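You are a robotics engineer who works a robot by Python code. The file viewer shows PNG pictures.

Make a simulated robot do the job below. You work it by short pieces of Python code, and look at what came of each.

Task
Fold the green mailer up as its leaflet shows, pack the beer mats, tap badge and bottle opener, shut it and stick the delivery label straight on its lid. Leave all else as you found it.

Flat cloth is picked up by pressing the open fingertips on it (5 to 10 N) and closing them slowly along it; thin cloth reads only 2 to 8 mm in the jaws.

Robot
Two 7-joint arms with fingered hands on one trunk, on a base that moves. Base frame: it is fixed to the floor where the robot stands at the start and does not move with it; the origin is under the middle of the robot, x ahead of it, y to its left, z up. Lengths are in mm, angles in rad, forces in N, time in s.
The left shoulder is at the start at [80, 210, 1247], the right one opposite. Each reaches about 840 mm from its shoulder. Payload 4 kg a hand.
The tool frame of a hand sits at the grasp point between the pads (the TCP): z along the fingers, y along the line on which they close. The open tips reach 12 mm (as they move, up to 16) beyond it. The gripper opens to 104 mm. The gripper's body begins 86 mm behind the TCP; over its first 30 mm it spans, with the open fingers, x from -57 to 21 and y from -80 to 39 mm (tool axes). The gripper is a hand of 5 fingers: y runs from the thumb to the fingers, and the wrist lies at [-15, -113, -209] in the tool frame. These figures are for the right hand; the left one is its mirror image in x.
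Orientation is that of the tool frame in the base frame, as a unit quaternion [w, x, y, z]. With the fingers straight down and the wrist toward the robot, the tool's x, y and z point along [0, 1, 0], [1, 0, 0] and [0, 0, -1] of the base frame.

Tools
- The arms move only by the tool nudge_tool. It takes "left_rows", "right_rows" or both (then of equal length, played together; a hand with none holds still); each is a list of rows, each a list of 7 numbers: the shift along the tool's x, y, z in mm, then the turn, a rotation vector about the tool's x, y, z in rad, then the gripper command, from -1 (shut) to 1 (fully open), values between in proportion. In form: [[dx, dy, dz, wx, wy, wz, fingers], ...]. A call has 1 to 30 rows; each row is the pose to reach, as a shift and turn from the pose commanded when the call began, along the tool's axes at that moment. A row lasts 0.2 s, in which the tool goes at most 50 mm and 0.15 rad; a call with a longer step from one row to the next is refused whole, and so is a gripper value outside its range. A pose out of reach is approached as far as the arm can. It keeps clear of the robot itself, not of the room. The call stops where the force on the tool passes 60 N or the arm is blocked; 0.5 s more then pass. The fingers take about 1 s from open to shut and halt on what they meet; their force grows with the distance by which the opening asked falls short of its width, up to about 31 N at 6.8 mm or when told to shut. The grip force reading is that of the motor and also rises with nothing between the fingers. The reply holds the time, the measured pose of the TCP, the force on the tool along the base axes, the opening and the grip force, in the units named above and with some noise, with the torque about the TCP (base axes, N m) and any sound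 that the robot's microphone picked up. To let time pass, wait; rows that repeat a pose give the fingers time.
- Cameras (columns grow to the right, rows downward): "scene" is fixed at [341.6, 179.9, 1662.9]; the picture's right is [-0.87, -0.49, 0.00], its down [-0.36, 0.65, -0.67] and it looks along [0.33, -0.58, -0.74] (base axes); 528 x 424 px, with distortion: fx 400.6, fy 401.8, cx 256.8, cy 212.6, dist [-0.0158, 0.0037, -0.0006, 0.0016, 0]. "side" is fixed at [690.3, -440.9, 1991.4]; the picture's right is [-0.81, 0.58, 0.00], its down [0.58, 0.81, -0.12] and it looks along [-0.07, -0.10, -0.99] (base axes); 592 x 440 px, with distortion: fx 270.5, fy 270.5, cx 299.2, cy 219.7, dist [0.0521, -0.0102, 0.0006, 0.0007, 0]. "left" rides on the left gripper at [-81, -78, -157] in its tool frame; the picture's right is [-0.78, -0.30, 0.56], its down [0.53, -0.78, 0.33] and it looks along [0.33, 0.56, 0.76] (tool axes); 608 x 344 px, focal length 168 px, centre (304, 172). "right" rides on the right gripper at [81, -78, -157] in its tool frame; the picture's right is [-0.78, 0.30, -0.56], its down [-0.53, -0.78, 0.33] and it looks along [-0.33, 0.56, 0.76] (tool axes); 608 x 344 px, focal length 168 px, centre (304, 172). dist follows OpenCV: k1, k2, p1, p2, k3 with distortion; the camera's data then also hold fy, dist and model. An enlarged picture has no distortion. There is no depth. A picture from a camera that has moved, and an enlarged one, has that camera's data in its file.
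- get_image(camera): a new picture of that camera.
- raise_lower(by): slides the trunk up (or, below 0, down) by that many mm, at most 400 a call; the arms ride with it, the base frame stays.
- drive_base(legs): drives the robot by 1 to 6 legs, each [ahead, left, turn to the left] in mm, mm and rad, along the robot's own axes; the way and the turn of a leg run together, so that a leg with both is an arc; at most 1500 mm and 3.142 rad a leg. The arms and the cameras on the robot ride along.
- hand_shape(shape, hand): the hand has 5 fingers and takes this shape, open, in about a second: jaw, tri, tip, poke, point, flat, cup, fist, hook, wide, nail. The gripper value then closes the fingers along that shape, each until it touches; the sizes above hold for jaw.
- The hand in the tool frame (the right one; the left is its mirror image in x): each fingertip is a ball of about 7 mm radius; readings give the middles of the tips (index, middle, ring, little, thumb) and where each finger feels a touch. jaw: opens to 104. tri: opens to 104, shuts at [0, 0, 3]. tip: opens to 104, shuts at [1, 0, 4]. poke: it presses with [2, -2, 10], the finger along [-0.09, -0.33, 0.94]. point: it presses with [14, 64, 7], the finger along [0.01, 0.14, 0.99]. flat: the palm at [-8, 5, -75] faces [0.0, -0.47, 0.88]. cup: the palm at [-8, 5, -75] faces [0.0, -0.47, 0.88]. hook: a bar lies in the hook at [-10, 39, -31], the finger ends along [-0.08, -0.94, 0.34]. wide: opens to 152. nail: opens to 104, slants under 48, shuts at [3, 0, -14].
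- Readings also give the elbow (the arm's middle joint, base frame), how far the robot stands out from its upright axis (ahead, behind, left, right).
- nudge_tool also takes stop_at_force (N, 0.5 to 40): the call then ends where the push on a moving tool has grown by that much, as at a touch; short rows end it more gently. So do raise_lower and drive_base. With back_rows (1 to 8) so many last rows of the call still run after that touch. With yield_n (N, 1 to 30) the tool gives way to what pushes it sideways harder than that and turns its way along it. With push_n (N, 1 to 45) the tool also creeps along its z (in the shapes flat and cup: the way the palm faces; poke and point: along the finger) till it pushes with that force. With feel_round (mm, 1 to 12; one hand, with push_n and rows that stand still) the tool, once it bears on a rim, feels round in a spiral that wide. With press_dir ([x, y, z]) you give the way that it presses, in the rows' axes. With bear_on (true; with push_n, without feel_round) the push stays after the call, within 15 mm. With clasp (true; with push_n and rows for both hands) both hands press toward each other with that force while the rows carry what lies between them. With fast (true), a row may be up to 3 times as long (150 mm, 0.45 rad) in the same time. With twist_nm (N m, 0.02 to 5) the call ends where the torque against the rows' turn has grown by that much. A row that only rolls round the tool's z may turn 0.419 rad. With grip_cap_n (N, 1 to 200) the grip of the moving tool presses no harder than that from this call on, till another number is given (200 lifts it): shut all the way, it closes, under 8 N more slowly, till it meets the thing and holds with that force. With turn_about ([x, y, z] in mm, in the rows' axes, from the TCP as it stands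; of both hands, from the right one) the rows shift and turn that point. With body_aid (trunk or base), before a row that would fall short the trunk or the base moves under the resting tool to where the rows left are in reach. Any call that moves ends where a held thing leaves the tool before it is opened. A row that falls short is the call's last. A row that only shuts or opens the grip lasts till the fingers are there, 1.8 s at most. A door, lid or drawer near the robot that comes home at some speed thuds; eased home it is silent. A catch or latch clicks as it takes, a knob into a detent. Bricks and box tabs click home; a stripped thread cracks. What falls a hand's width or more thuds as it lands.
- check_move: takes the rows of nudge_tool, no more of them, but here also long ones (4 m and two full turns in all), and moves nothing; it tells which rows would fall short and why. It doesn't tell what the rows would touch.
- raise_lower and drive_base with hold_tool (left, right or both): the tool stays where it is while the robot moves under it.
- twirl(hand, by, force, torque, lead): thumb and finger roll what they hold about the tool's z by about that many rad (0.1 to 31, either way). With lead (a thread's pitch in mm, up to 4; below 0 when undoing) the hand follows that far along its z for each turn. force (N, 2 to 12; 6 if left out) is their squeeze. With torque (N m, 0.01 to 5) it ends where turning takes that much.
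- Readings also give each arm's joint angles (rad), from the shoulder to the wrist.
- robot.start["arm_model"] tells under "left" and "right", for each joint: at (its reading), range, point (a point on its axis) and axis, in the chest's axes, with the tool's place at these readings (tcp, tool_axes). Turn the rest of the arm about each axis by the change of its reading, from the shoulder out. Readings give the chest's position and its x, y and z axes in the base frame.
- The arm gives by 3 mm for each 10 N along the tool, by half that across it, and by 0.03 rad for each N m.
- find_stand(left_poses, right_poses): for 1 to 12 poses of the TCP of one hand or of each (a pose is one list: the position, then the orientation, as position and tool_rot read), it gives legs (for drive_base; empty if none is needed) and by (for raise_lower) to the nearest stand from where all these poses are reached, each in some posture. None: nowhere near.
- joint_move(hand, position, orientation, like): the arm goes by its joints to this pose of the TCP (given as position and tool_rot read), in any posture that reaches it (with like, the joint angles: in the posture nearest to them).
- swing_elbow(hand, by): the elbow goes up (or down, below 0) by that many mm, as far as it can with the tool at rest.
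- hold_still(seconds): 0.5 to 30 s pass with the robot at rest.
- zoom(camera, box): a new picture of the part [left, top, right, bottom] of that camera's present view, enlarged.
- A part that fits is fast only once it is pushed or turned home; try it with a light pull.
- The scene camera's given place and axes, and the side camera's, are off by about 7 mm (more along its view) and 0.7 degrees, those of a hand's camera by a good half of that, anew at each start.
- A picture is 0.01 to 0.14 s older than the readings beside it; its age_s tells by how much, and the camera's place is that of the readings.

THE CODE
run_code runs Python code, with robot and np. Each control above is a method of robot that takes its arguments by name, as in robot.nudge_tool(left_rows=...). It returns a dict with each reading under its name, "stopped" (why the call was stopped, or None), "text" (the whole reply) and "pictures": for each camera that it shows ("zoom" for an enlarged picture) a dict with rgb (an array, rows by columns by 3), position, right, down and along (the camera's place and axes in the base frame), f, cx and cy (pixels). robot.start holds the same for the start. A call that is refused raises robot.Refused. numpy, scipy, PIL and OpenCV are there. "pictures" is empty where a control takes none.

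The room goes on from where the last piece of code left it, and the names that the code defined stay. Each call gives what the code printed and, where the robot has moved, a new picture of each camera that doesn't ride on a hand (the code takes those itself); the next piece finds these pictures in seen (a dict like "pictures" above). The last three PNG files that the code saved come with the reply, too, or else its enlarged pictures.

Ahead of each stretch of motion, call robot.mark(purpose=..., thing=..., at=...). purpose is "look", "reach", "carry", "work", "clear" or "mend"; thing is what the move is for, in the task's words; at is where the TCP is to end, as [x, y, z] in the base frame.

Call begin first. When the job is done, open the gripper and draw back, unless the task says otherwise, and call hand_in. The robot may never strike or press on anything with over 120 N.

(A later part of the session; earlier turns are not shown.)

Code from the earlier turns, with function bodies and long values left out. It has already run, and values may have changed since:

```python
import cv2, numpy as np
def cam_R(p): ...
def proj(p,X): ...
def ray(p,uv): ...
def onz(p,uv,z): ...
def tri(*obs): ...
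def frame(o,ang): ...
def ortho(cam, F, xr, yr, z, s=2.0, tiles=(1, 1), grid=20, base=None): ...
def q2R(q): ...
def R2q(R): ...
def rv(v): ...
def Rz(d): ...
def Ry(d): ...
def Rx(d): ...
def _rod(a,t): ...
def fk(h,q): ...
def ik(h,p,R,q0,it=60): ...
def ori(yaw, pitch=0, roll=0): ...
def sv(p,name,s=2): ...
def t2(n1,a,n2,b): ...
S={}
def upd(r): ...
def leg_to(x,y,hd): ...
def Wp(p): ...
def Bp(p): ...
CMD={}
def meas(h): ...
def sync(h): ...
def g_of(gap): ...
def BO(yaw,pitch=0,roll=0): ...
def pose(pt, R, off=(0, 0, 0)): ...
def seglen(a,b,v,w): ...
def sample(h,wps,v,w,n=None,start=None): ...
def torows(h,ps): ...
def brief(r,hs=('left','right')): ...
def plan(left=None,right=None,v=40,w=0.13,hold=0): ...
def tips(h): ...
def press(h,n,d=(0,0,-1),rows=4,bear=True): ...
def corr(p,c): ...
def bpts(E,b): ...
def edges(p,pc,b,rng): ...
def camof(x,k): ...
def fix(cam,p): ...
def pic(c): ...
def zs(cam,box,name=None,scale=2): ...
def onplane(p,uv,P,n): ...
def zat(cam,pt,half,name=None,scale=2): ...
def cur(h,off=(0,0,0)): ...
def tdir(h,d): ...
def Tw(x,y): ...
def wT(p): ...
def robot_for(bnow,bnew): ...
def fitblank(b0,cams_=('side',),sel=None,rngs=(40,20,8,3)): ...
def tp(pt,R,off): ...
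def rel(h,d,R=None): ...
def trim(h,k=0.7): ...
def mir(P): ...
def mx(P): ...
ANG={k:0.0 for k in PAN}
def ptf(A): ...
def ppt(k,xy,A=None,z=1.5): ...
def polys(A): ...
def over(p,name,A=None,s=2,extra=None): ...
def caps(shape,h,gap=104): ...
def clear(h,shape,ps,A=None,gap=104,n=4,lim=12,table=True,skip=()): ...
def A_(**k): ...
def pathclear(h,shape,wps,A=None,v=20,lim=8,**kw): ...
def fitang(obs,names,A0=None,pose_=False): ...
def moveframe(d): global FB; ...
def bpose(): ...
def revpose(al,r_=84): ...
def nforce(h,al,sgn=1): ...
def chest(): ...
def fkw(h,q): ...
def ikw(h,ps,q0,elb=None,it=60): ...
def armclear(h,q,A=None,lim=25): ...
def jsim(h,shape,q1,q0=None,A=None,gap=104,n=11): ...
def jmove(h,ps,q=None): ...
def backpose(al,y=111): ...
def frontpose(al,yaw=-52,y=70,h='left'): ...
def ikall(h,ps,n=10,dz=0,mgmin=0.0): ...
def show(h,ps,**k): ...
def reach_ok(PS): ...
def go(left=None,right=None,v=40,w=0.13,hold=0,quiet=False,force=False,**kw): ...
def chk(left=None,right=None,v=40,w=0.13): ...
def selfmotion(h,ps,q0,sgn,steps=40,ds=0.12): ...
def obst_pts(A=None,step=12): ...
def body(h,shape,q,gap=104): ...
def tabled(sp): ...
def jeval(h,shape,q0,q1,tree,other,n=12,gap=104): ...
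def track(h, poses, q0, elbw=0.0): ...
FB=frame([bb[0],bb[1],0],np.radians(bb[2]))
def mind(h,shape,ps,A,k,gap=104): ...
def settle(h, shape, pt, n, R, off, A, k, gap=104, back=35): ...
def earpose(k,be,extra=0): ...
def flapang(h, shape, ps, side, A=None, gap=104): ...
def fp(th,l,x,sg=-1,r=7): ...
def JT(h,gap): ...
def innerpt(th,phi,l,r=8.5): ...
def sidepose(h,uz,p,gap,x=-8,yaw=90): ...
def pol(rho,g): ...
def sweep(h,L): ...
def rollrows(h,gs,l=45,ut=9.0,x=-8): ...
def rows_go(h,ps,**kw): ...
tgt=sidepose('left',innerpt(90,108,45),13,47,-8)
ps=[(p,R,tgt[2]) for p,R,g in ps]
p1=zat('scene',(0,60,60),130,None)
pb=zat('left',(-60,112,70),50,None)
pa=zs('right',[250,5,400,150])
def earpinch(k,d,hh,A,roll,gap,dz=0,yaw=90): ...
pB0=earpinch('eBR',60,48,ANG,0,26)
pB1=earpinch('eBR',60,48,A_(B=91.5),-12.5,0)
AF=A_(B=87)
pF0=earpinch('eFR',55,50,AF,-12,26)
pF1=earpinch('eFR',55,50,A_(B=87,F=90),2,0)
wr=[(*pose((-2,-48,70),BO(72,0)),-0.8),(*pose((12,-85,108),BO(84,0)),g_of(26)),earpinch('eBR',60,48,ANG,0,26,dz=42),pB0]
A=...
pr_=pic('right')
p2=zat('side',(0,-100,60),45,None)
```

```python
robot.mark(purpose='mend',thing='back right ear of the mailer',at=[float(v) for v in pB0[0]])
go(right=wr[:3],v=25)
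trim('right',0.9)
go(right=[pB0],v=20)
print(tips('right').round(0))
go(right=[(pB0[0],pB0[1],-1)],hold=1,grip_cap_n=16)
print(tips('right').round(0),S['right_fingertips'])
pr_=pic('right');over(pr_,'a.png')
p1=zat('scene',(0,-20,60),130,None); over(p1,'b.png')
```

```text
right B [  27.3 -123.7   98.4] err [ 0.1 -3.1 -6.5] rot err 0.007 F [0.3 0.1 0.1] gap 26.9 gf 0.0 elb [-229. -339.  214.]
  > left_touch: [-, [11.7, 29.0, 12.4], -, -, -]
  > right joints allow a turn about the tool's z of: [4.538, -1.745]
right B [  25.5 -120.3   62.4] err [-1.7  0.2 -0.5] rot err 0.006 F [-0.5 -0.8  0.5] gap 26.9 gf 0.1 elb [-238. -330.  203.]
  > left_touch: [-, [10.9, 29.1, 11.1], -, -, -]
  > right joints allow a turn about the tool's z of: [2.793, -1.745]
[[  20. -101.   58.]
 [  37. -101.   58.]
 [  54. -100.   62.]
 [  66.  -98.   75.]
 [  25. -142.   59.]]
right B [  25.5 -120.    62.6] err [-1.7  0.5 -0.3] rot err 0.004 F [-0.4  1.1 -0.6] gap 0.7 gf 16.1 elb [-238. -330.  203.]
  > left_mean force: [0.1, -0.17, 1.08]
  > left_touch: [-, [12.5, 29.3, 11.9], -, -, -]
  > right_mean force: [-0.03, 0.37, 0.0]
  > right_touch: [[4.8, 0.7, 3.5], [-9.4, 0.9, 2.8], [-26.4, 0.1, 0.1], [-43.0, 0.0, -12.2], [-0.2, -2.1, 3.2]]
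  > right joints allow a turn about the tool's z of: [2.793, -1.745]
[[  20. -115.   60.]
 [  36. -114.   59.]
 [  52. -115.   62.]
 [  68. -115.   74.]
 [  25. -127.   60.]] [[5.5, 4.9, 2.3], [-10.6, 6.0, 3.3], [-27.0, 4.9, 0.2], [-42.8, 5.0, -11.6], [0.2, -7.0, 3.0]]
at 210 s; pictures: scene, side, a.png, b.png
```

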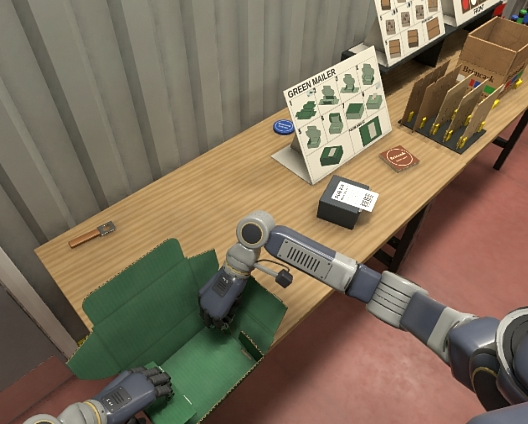

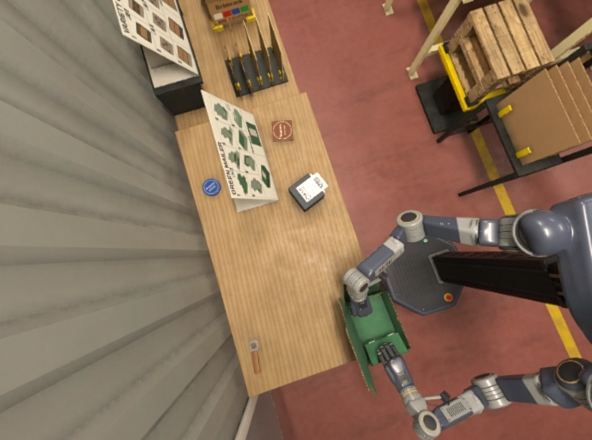

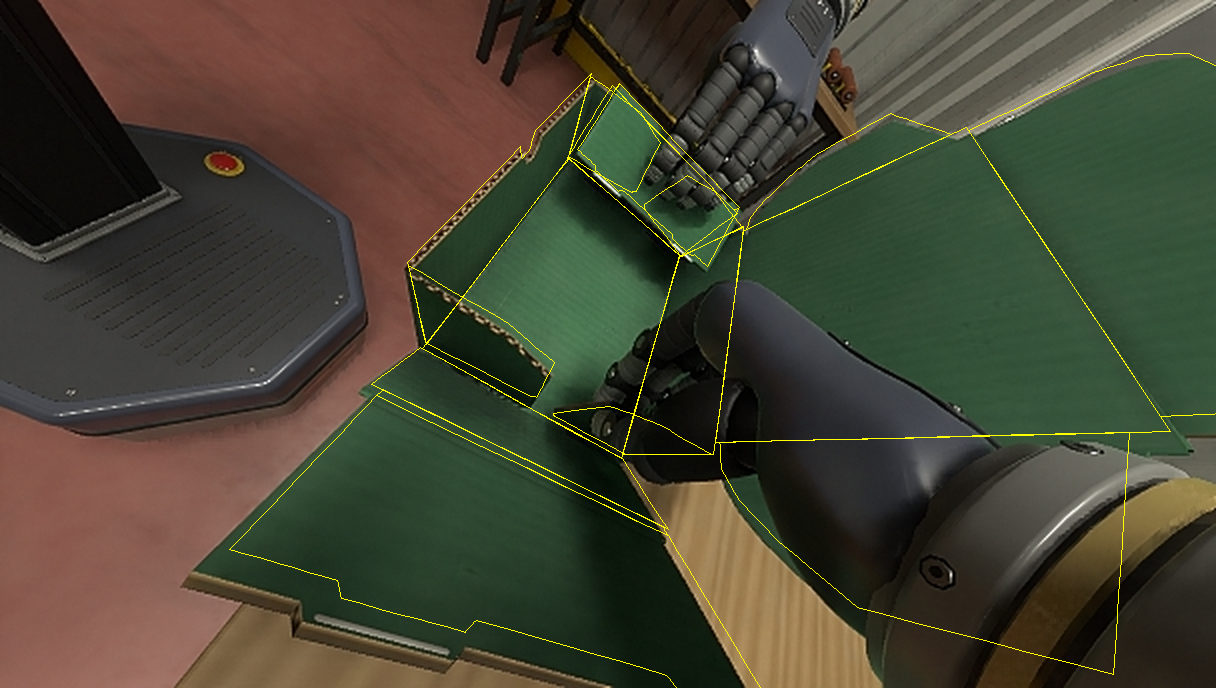

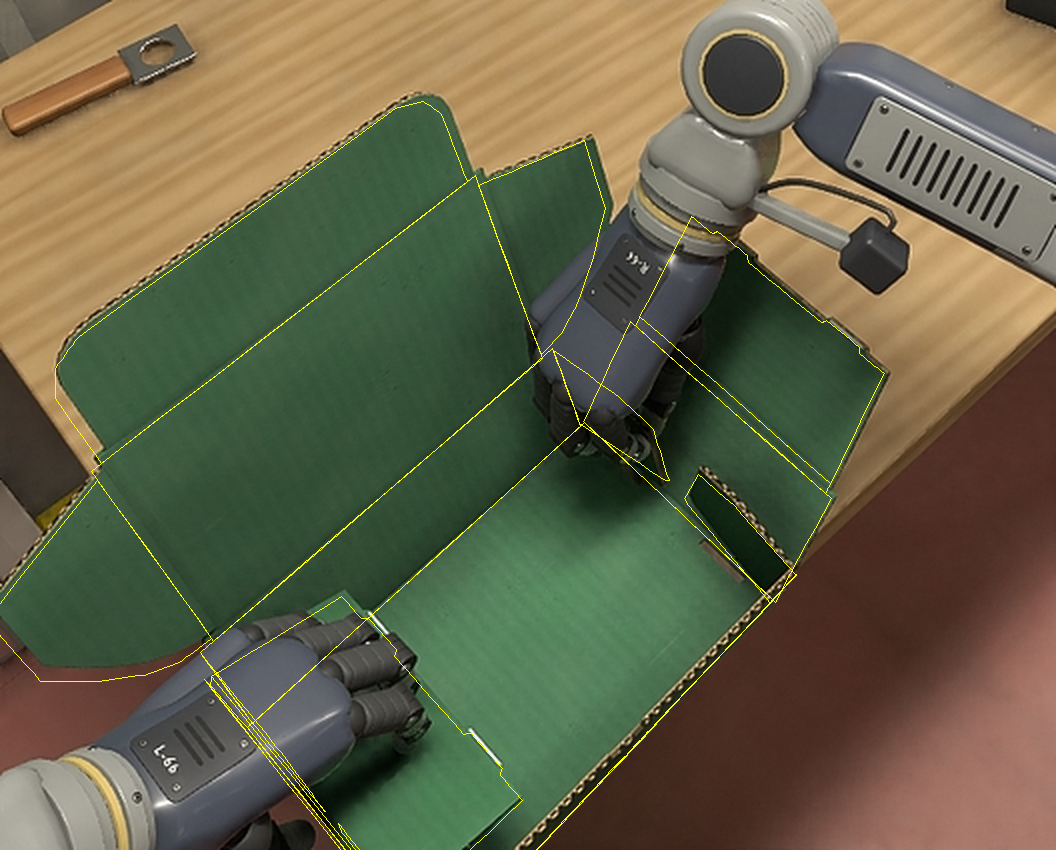

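```python
way=[earpinch('eBR',60,48,A_(B=b),-(b-79),0) for b in(83,87,91,93)]
robot.mark(purpose='work',thing='back wall of the mailer',at=[float(v) for v in way[-1][0]])
r=go(right=way,v=3,w=0.04,stop_at_force=15,hold=1)
print(r['stopped'],tips('right').round(0))
A=A_(B=90)
p1=zat('scene',(0,-20,60),130,None); over(p1,'a.png',A)
p2=zat('side',(0,0,60),70,None); over(p2,'b.png',A)
p3=pic('left');over(p3,'c.png',A)
```

```text
right B [  13.5 -120.1   48.1] err [-0.3  0.4 -1.1] rot err 0.009 F [2.9 0.5 4.7] gap 0.7 gf 15.7 elb [-293. -334.  162.]
  > left_touch: [-, [13.0, 28.7, 12.0], -, -, -]
  > right_touch: [[4.6, 1.4, 2.8], [-10.2, 1.2, 3.0], [-27.5, -0.3, -0.2], [-42.9, 0.2, -11.7], [0.0, -2.3, 3.2]]
  > right joints allow a turn about the tool's z of: [4.712, -2.269]
None [[   9. -115.   45.]
 [  25. -115.   48.]
 [  41. -115.   55.]
 [  52. -115.   71.]
 [  14. -128.   46.]]
at 212 s; pictures: scene, side, a.png, b.png, c.png
```

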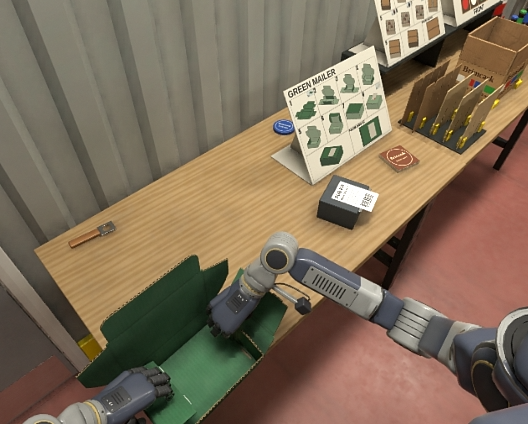

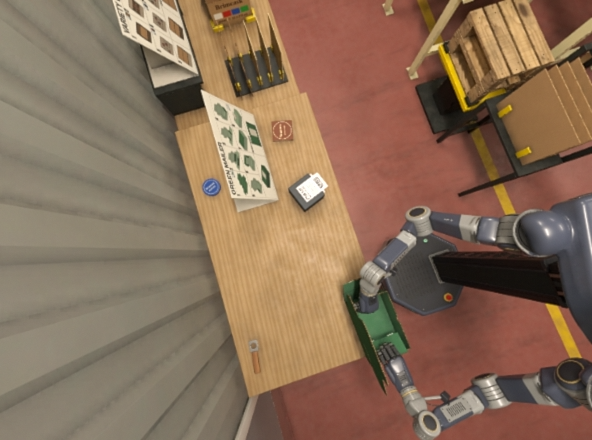

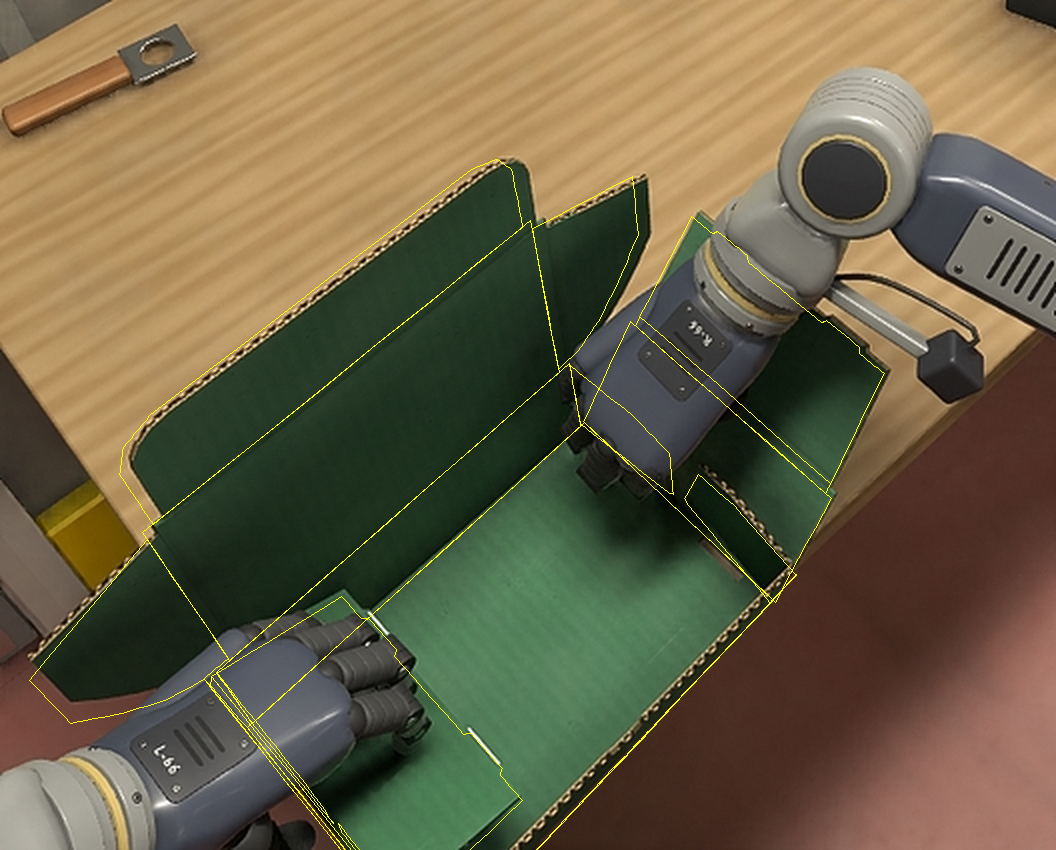

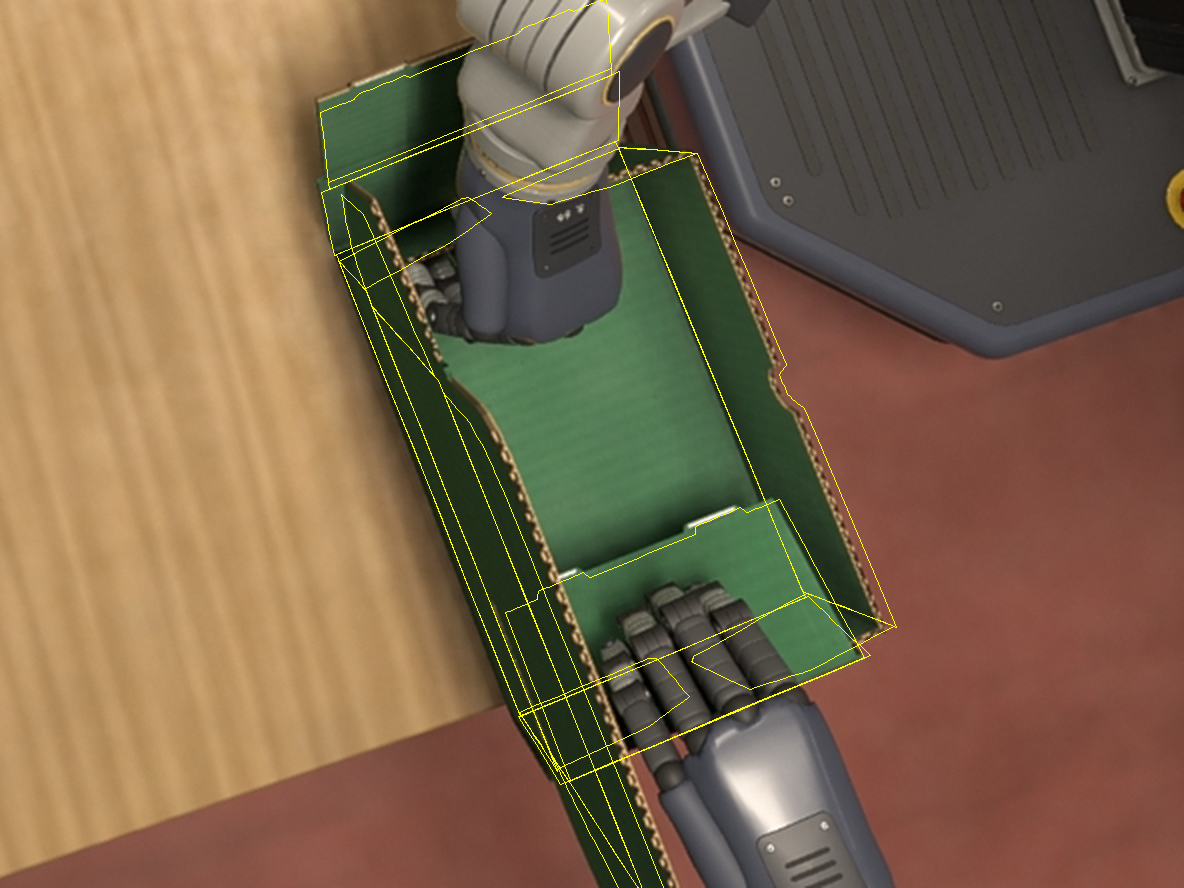

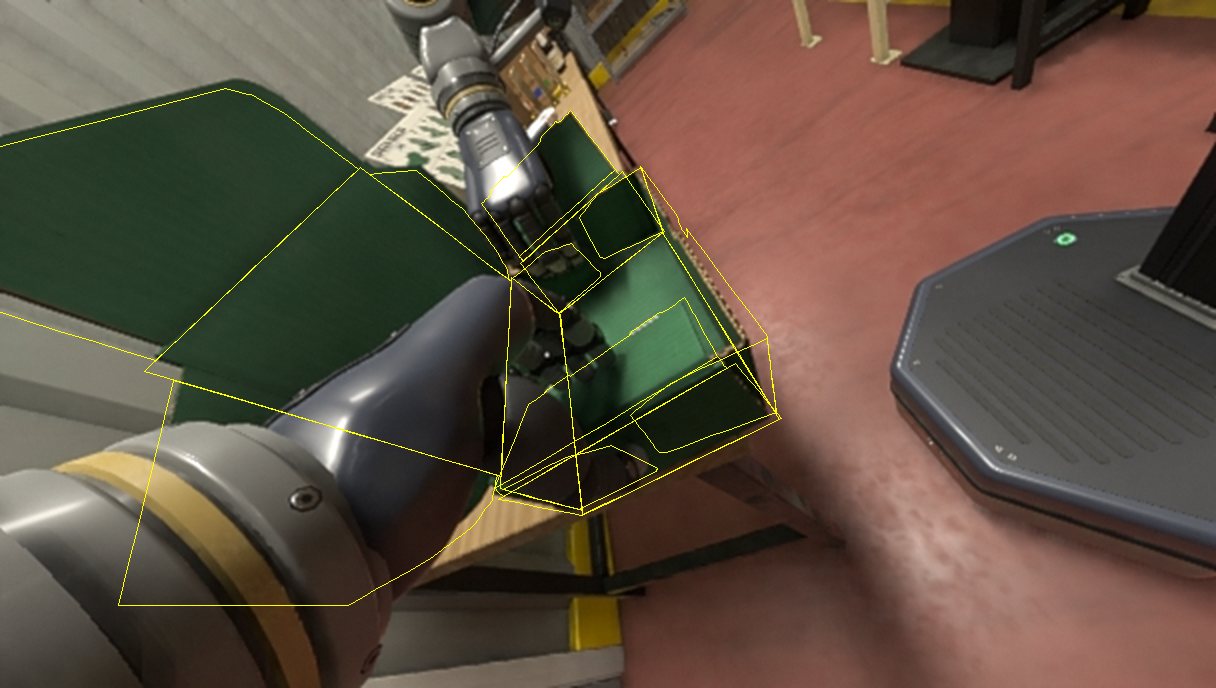

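```python
c_=CMD['right']
pF0=earpinch('eFR',55,50,A_(F=77),-12,26);pF0=(pF0[0]+FB[1]@np.array([1.5,-3,0]),pF0[1],pF0[2])
robot.mark(purpose='reach',thing='front right ear of the mailer',at=[float(v) for v in pF0[0]])
go(right=[(c_[0],c_[1],g_of(26))],quiet=True)
go(right=[pF0],v=20)
print(tips('right').round(0))
A=A_(B=88)
p1=zat('scene',(0,-20,60),130,None); over(p1,'a.png',A)
p2=zat('side',(0,0,60),70,None); over(p2,'b.png',A)
p3=pic('right');over(p3,'c.png',A)
```

```text
right B [ -33.5 -121.4   64.3] err [-0.3 -0.2 -1.2] rot err 0.004 F [ 0.5 -0.4 -1.2] gap 26.5 gf 0.0 elb [-322. -333.  150.]
  > left_touch: [-, [13.0, 29.9, 12.1], -, -, -]
  > right joints allow a turn about the tool's z of: [2.793, -2.618]
[[ -38. -102.   59.]
 [ -22. -101.   64.]
 [  -6. -100.   69.]
 [   7. -100.   86.]
 [ -33. -142.   62.]]
at 215 s; pictures: scene, side, a.png, b.png, c.png
```

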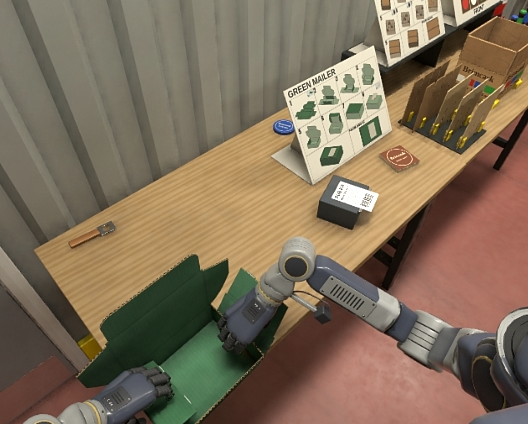

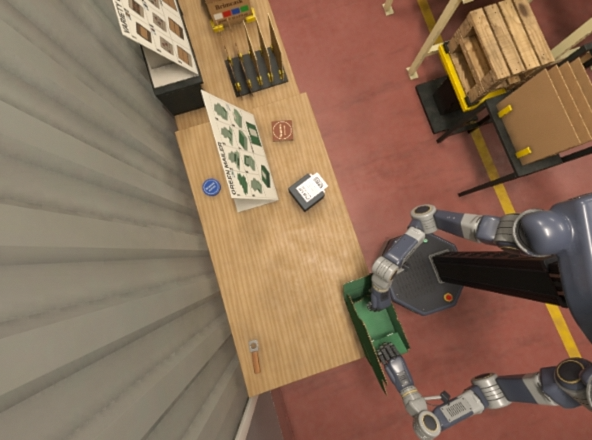

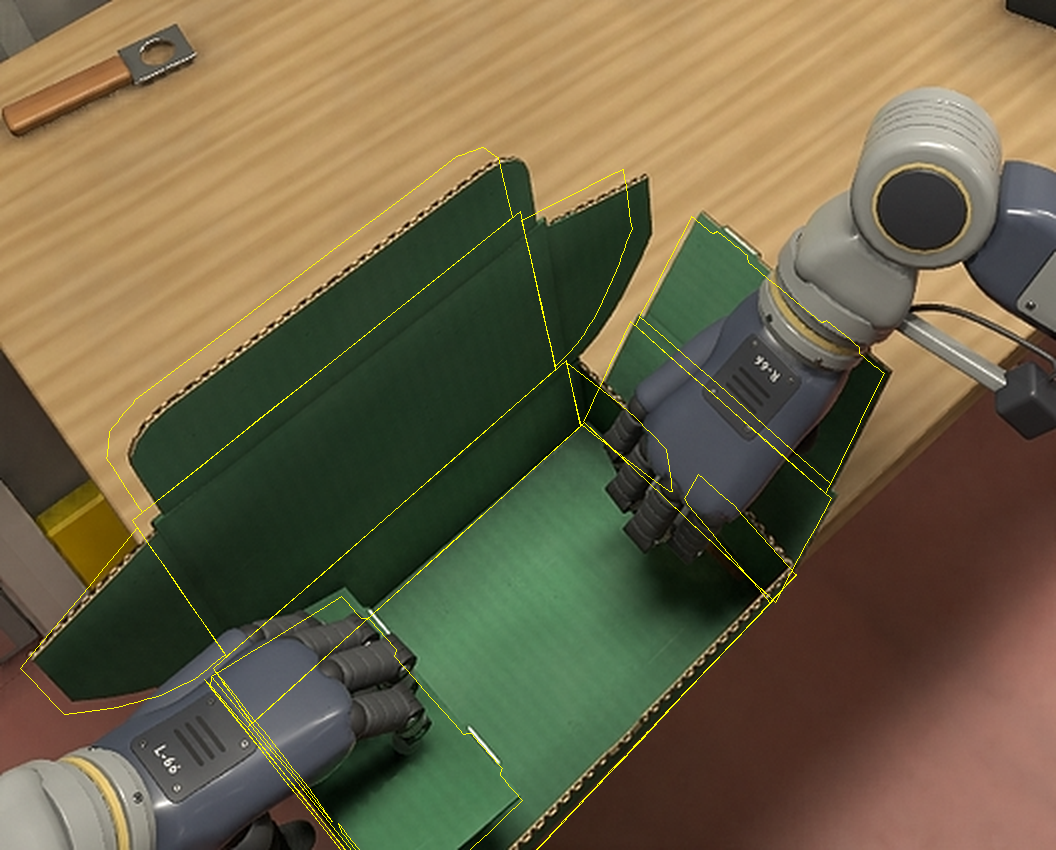

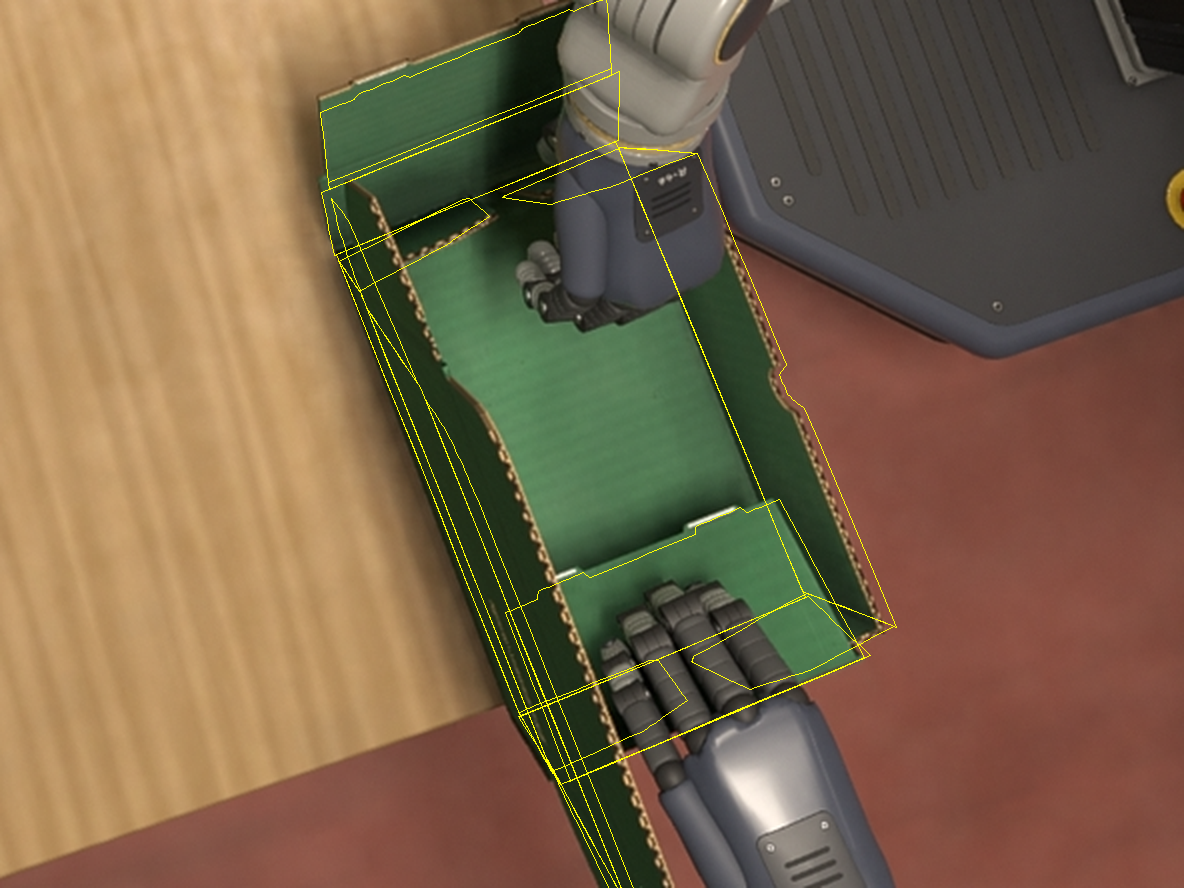

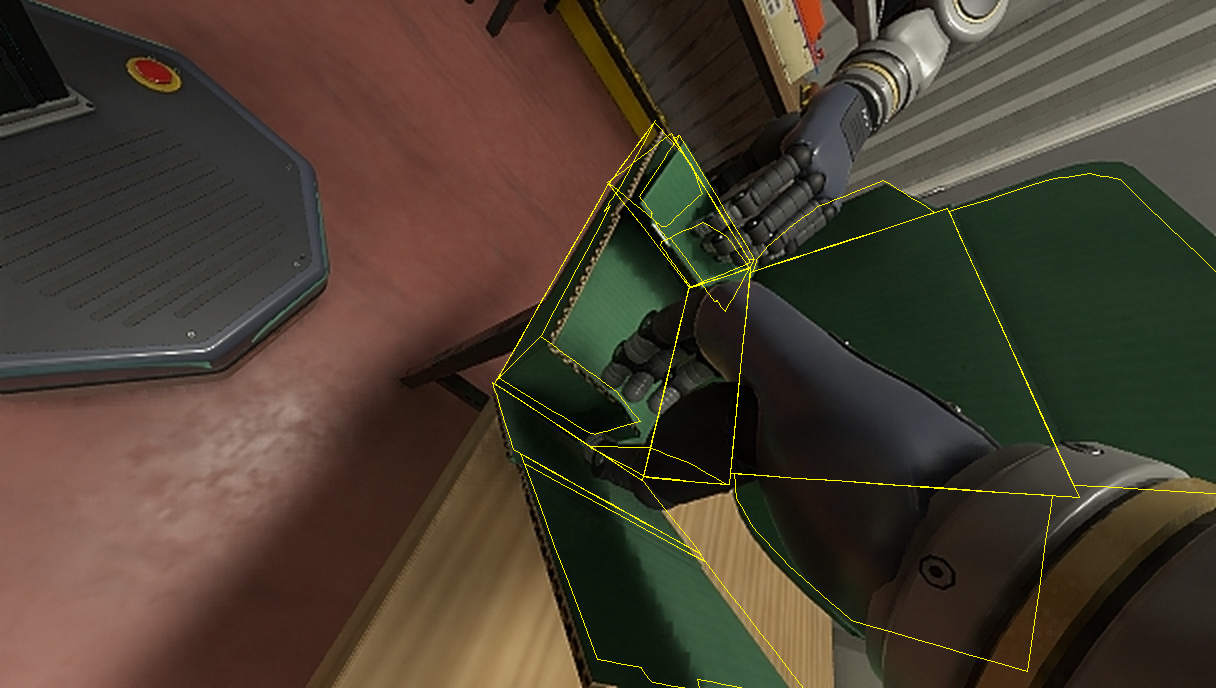

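```python
obs=[(p2,'F',(-151.4,115.3),(880,628)),(p2,'iR',(70.5,-274),(319,98)),(p2,'oR',(77.8,-194),(322,181)),(p2,'oL',(-77.8,194),(868,657)),(p2,'iL',(-70.5,274),(772,498)),
(p1,'iL',(70.5,274),(344,589)),(p1,'iL',(-70.5,274),(522,795)),(p1,'iR',(70.5,-274),(700,212)),(p1,'iR',(-70.5,-274),(891,371)),(p1,'oR',(-77.8,-194),(837,490)),(p1,'lid',(302,-107.5),(542,220)),(p1,'lid',(302,107.5),(153,521)),(p1,'B',(152,-115.3),(577,357)),(p1,'F',(-151.4,-115.3),(793,567)),(p1,'wR',(272,-173),(645,177))]
A,d=fitang(obs,['F','B','oL','iL','oR'],A_(B=90),True)
moveframe(d);ANG.update(A)
c_=CMD['right'];print(Bp(c_[0]).round(1),earpinch('eFR',55,50,ANG,-12,26)[0]-c_[0])
go(right=[(c_[0],c_[1],-1)],hold=1,grip_cap_n=20)
base0=earpinch('eFR',55,50,ANG,-12,0)[0];off=c_[0]-base0;F0=ANG['F']
way=[earpinch('eFR',55,50,A_(F=f),-12+(f-F0),0) for f in np.linspace(F0,91.5,4)[1:]]
way=[(w_[0]+off,w_[1],-1) for w_ in way]
robot.mark(purpose='work',thing='front wall of the mailer',at=[float(v) for v in way[-1][0]])
r=go(right=way,v=3,w=0.04,stop_at_force=15,hold=1)
ANG['F']=90
p1=zat('scene',(0,-20,60),130,None); over(p1,'a.png')
p2=zat('side',(0,0,60),70,None); over(p2,'b.png')
pb=zat('left',(-60,112,70),60,None);over(pb,'c.png')
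```

```text
{'F': np.float64(78.8), 'B': np.float64(90.8), 'oL': np.float64(87.0), 'iL': np.float64(84.4), 'oR': np.float64(54.8)} [ 1.7 -3.9 -0.9] res mm [ 0.3  0.4 -0.2  0.4 -1.8 -0.1 -2.7 -0.6  0.7  0.4  0.2  0.  -0.3  0.1  0.7  0.1 -0.1  0.1 -0.3  3.1  0.3 -0.8 -0.1  1.4  0.4  1.   0.7 -0.9 -0.3
 -1.2]
[ -33.1 -117.8   65.5] [ 0.17 -0.41 -1.32]
right B [ -33.7 -118.    63.8] err [-0.6 -0.2 -1.7] rot err 0.004 F [-0.3  0.5 -0.2] gap 0.6 gf 20.3 elb [-318. -334.  150.]
  > left_mean force: [-0.01, -0.49, 1.01]
  > left_touch: [-, [15.2, 28.4, 11.8], -, -, -]
  > right_mean force: [-0.04, -0.03, 0.04]
  > right_touch: [[5.0, 2.9, 4.5], [-11.4, 2.1, 2.7], -, -, [0.1, -0.9, 1.6]]
  > right joints allow a turn about the tool's z of: [2.793, -2.618]
right B [ -21.3 -117.2   56.1] err [-1.   0.6  1.7] rot err 0.010 F [-1.1  0.9  4.9] gap 0.5 gf 19.9 elb [-274. -334.  171.]
  > left_touch: [-, [13.8, 30.3, 12.1], -, -, [0.0, -25.0, 4.0]]
  > right_touch: [[4.2, 2.4, 3.9], [-9.4, 2.0, 2.9], [-32.5, -1.0, 0.4], [-42.6, -0.2, -9.4], [-0.8, -1.1, 2.2]]
  > right joints allow a turn about the tool's z of: [2.618, -2.094]
at 219 s; pictures: scene, side, a.png, b.png, c.png
```

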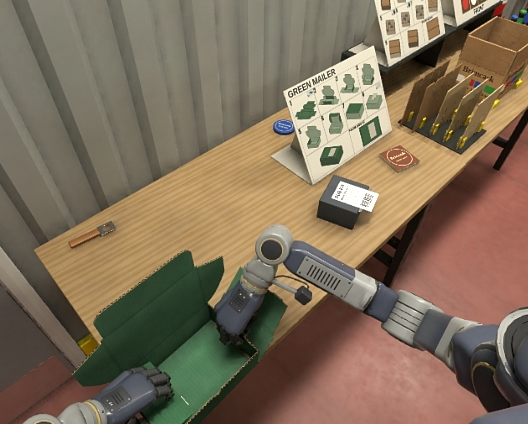

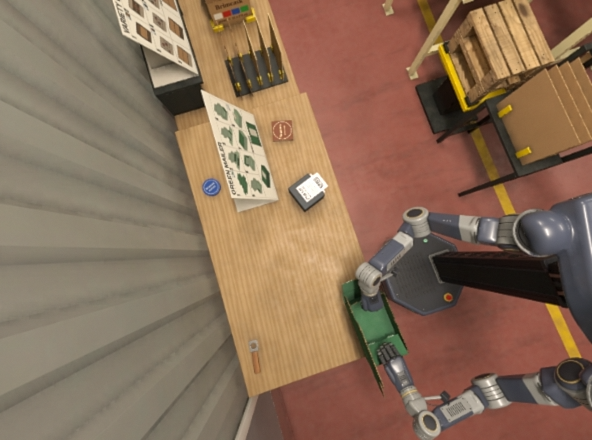

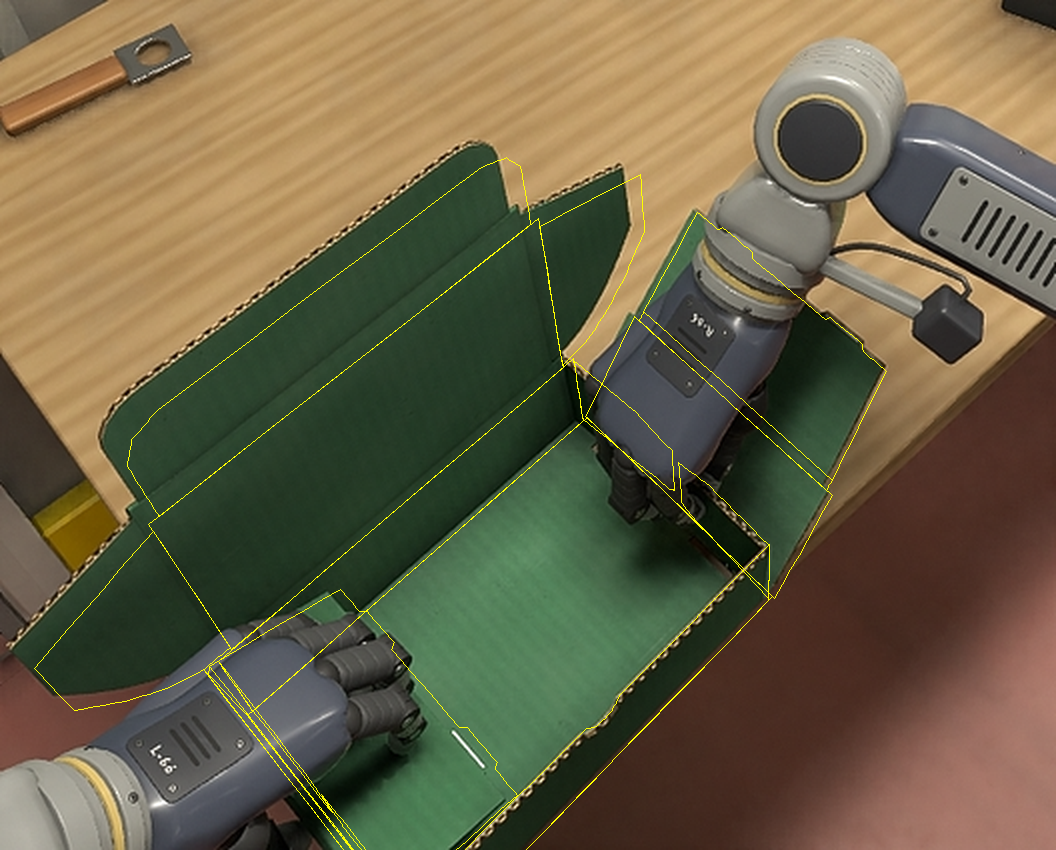

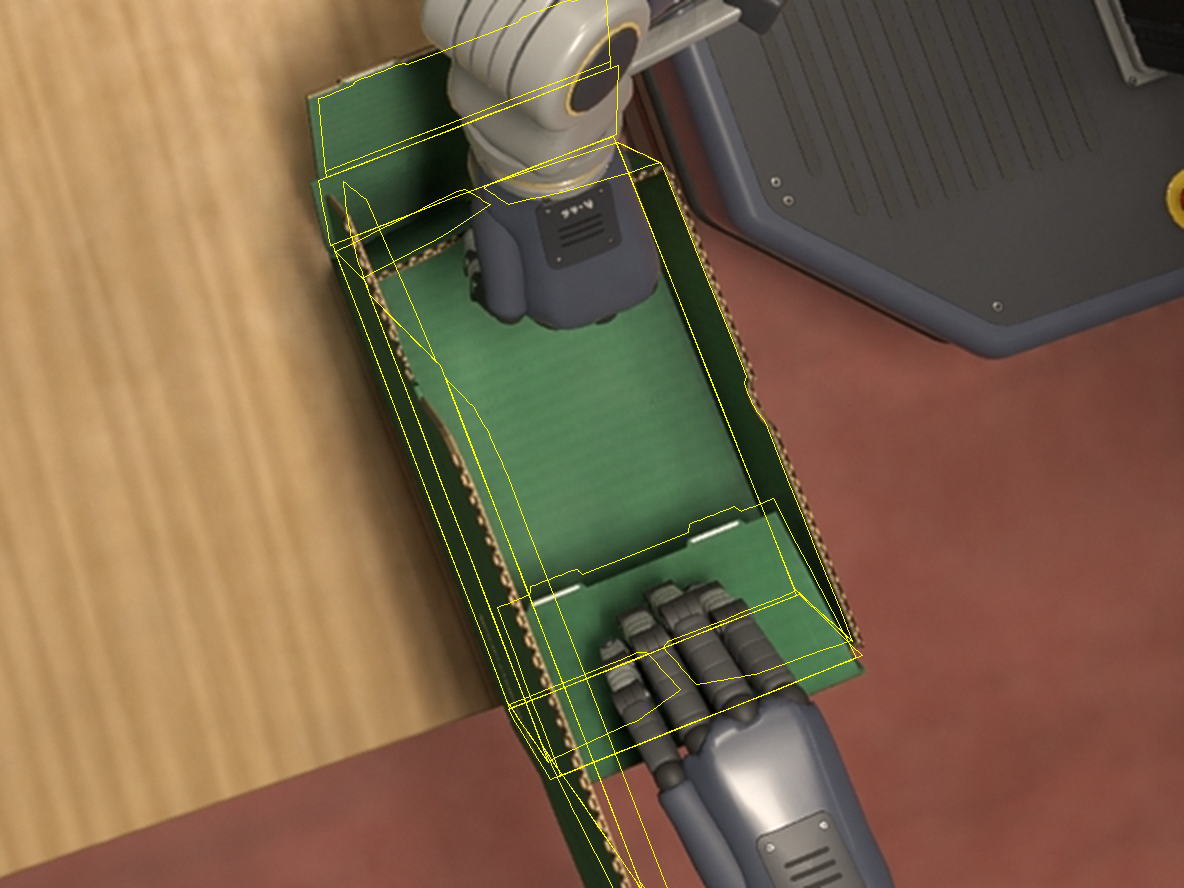

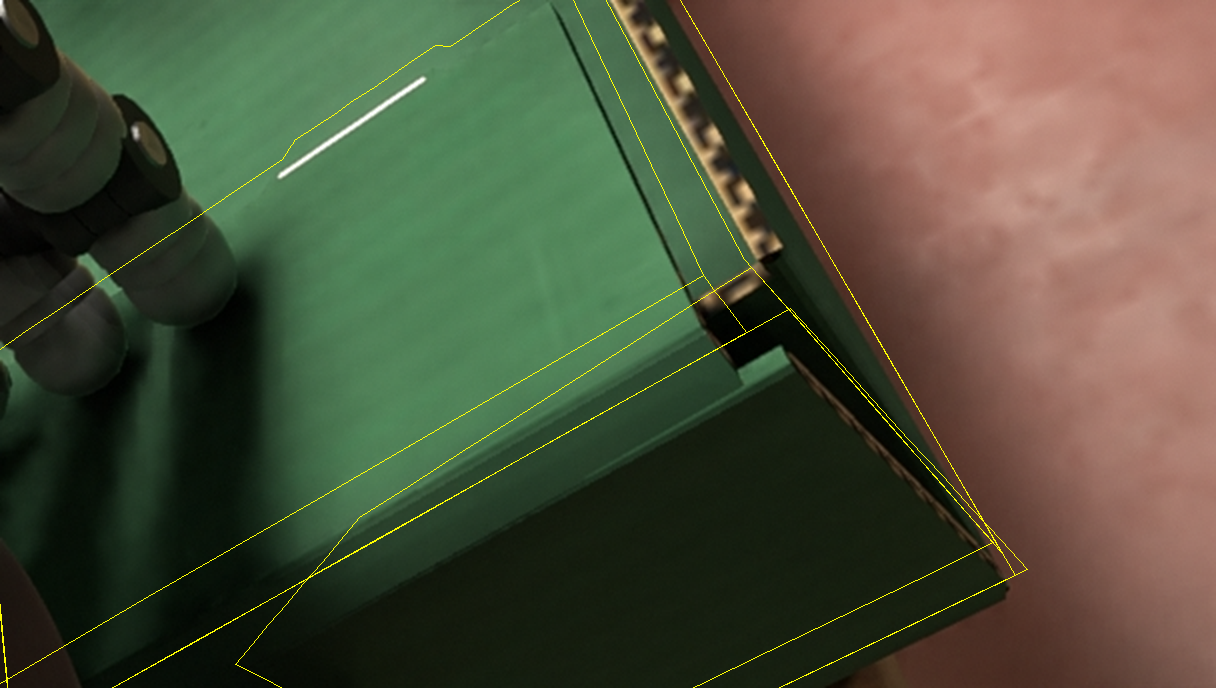

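```python
obs=[(p2,'F',(-151.4,115.3),(860,645)),(p2,'F',(-151.4,-115.3),(664,165)),(p2,'iR',(70.5,-274),(308,96)),(p2,'oR',(77.8,-194),(313,182)),(p2,'oL',(-77.8,194),(862,671)),(p2,'iL',(-70.5,274),(777,513)),
(p1,'iL',(70.5,274),(328,592)),(p1,'iL',(-70.5,274),(505,801)),(p1,'iR',(70.5,-274),(693,210)),(p1,'iR',(-70.5,-274),(884,367)),(p1,'oR',(-77.8,-194),(828,487)),(p1,'lid',(302,-107.5),(518,206)),(p1,'lid',(302,107.5),(129,507)),(p1,'B',(152,-115.3),(565,354)),(p1,'F',(-151.4,-115.3),(766,546)),(p1,'wR',(272,-173),(620,166)),(p1,'base',(76.8,-118.5),(581,419)),(p1,'base',(-76.3,-118.5),(772,596))]
A,d=fitang(obs,['F','B','oL','iL','oR'],ANG,True)
moveframe(d);ANG.update(A)
print(tips('left').round(1),S['left_fingertips'],S['left_force'])
p1=zat('scene',(0,-20,60),130,None); over(p1,'a.png')
p2=zat('side',(0,0,60),70,None); over(p2,'b.png')
p3=pic('left');over(p3,'c.png')
```

```text
{'F': np.float64(87.5), 'B': np.float64(88.2), 'oL': np.float64(83.5), 'iL': np.float64(85.3), 'oR': np.float64(52.9)} [2.2 1.9 0.3] res mm [-1.3 -0.7 -0.3  0.5  0.7  0.4 -0.4  0.6  0.9 -0.6 -0.3  0.2 -0.5  0.4 -0.  -0.8  1.5 -0.   0.5  0.   0.4  3.1 -0.2 -0.2 -0.1  0.9 -1.   0.3  1.1
  0.7  0.7 -1.   0.  -1.3 -2.7 -0.4]
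[[-17.3  70.4  72.7]
 [  0.7  69.2  73.1]
 [ 15.1  69.3  76.8]
 [ 31.   70.9  88.7]
 [-11.9 130.9  59.3]] [[-5.9, 30.2, 3.8], [12.1, 31.5, 3.7], [26.5, 32.3, 0.2], [42.5, 33.4, -11.8], [-0.2, -31.8, 3.6]] [-0.2, 1.0, 0.9]
at 219 s; pictures: a.png, b.png, c.png
```

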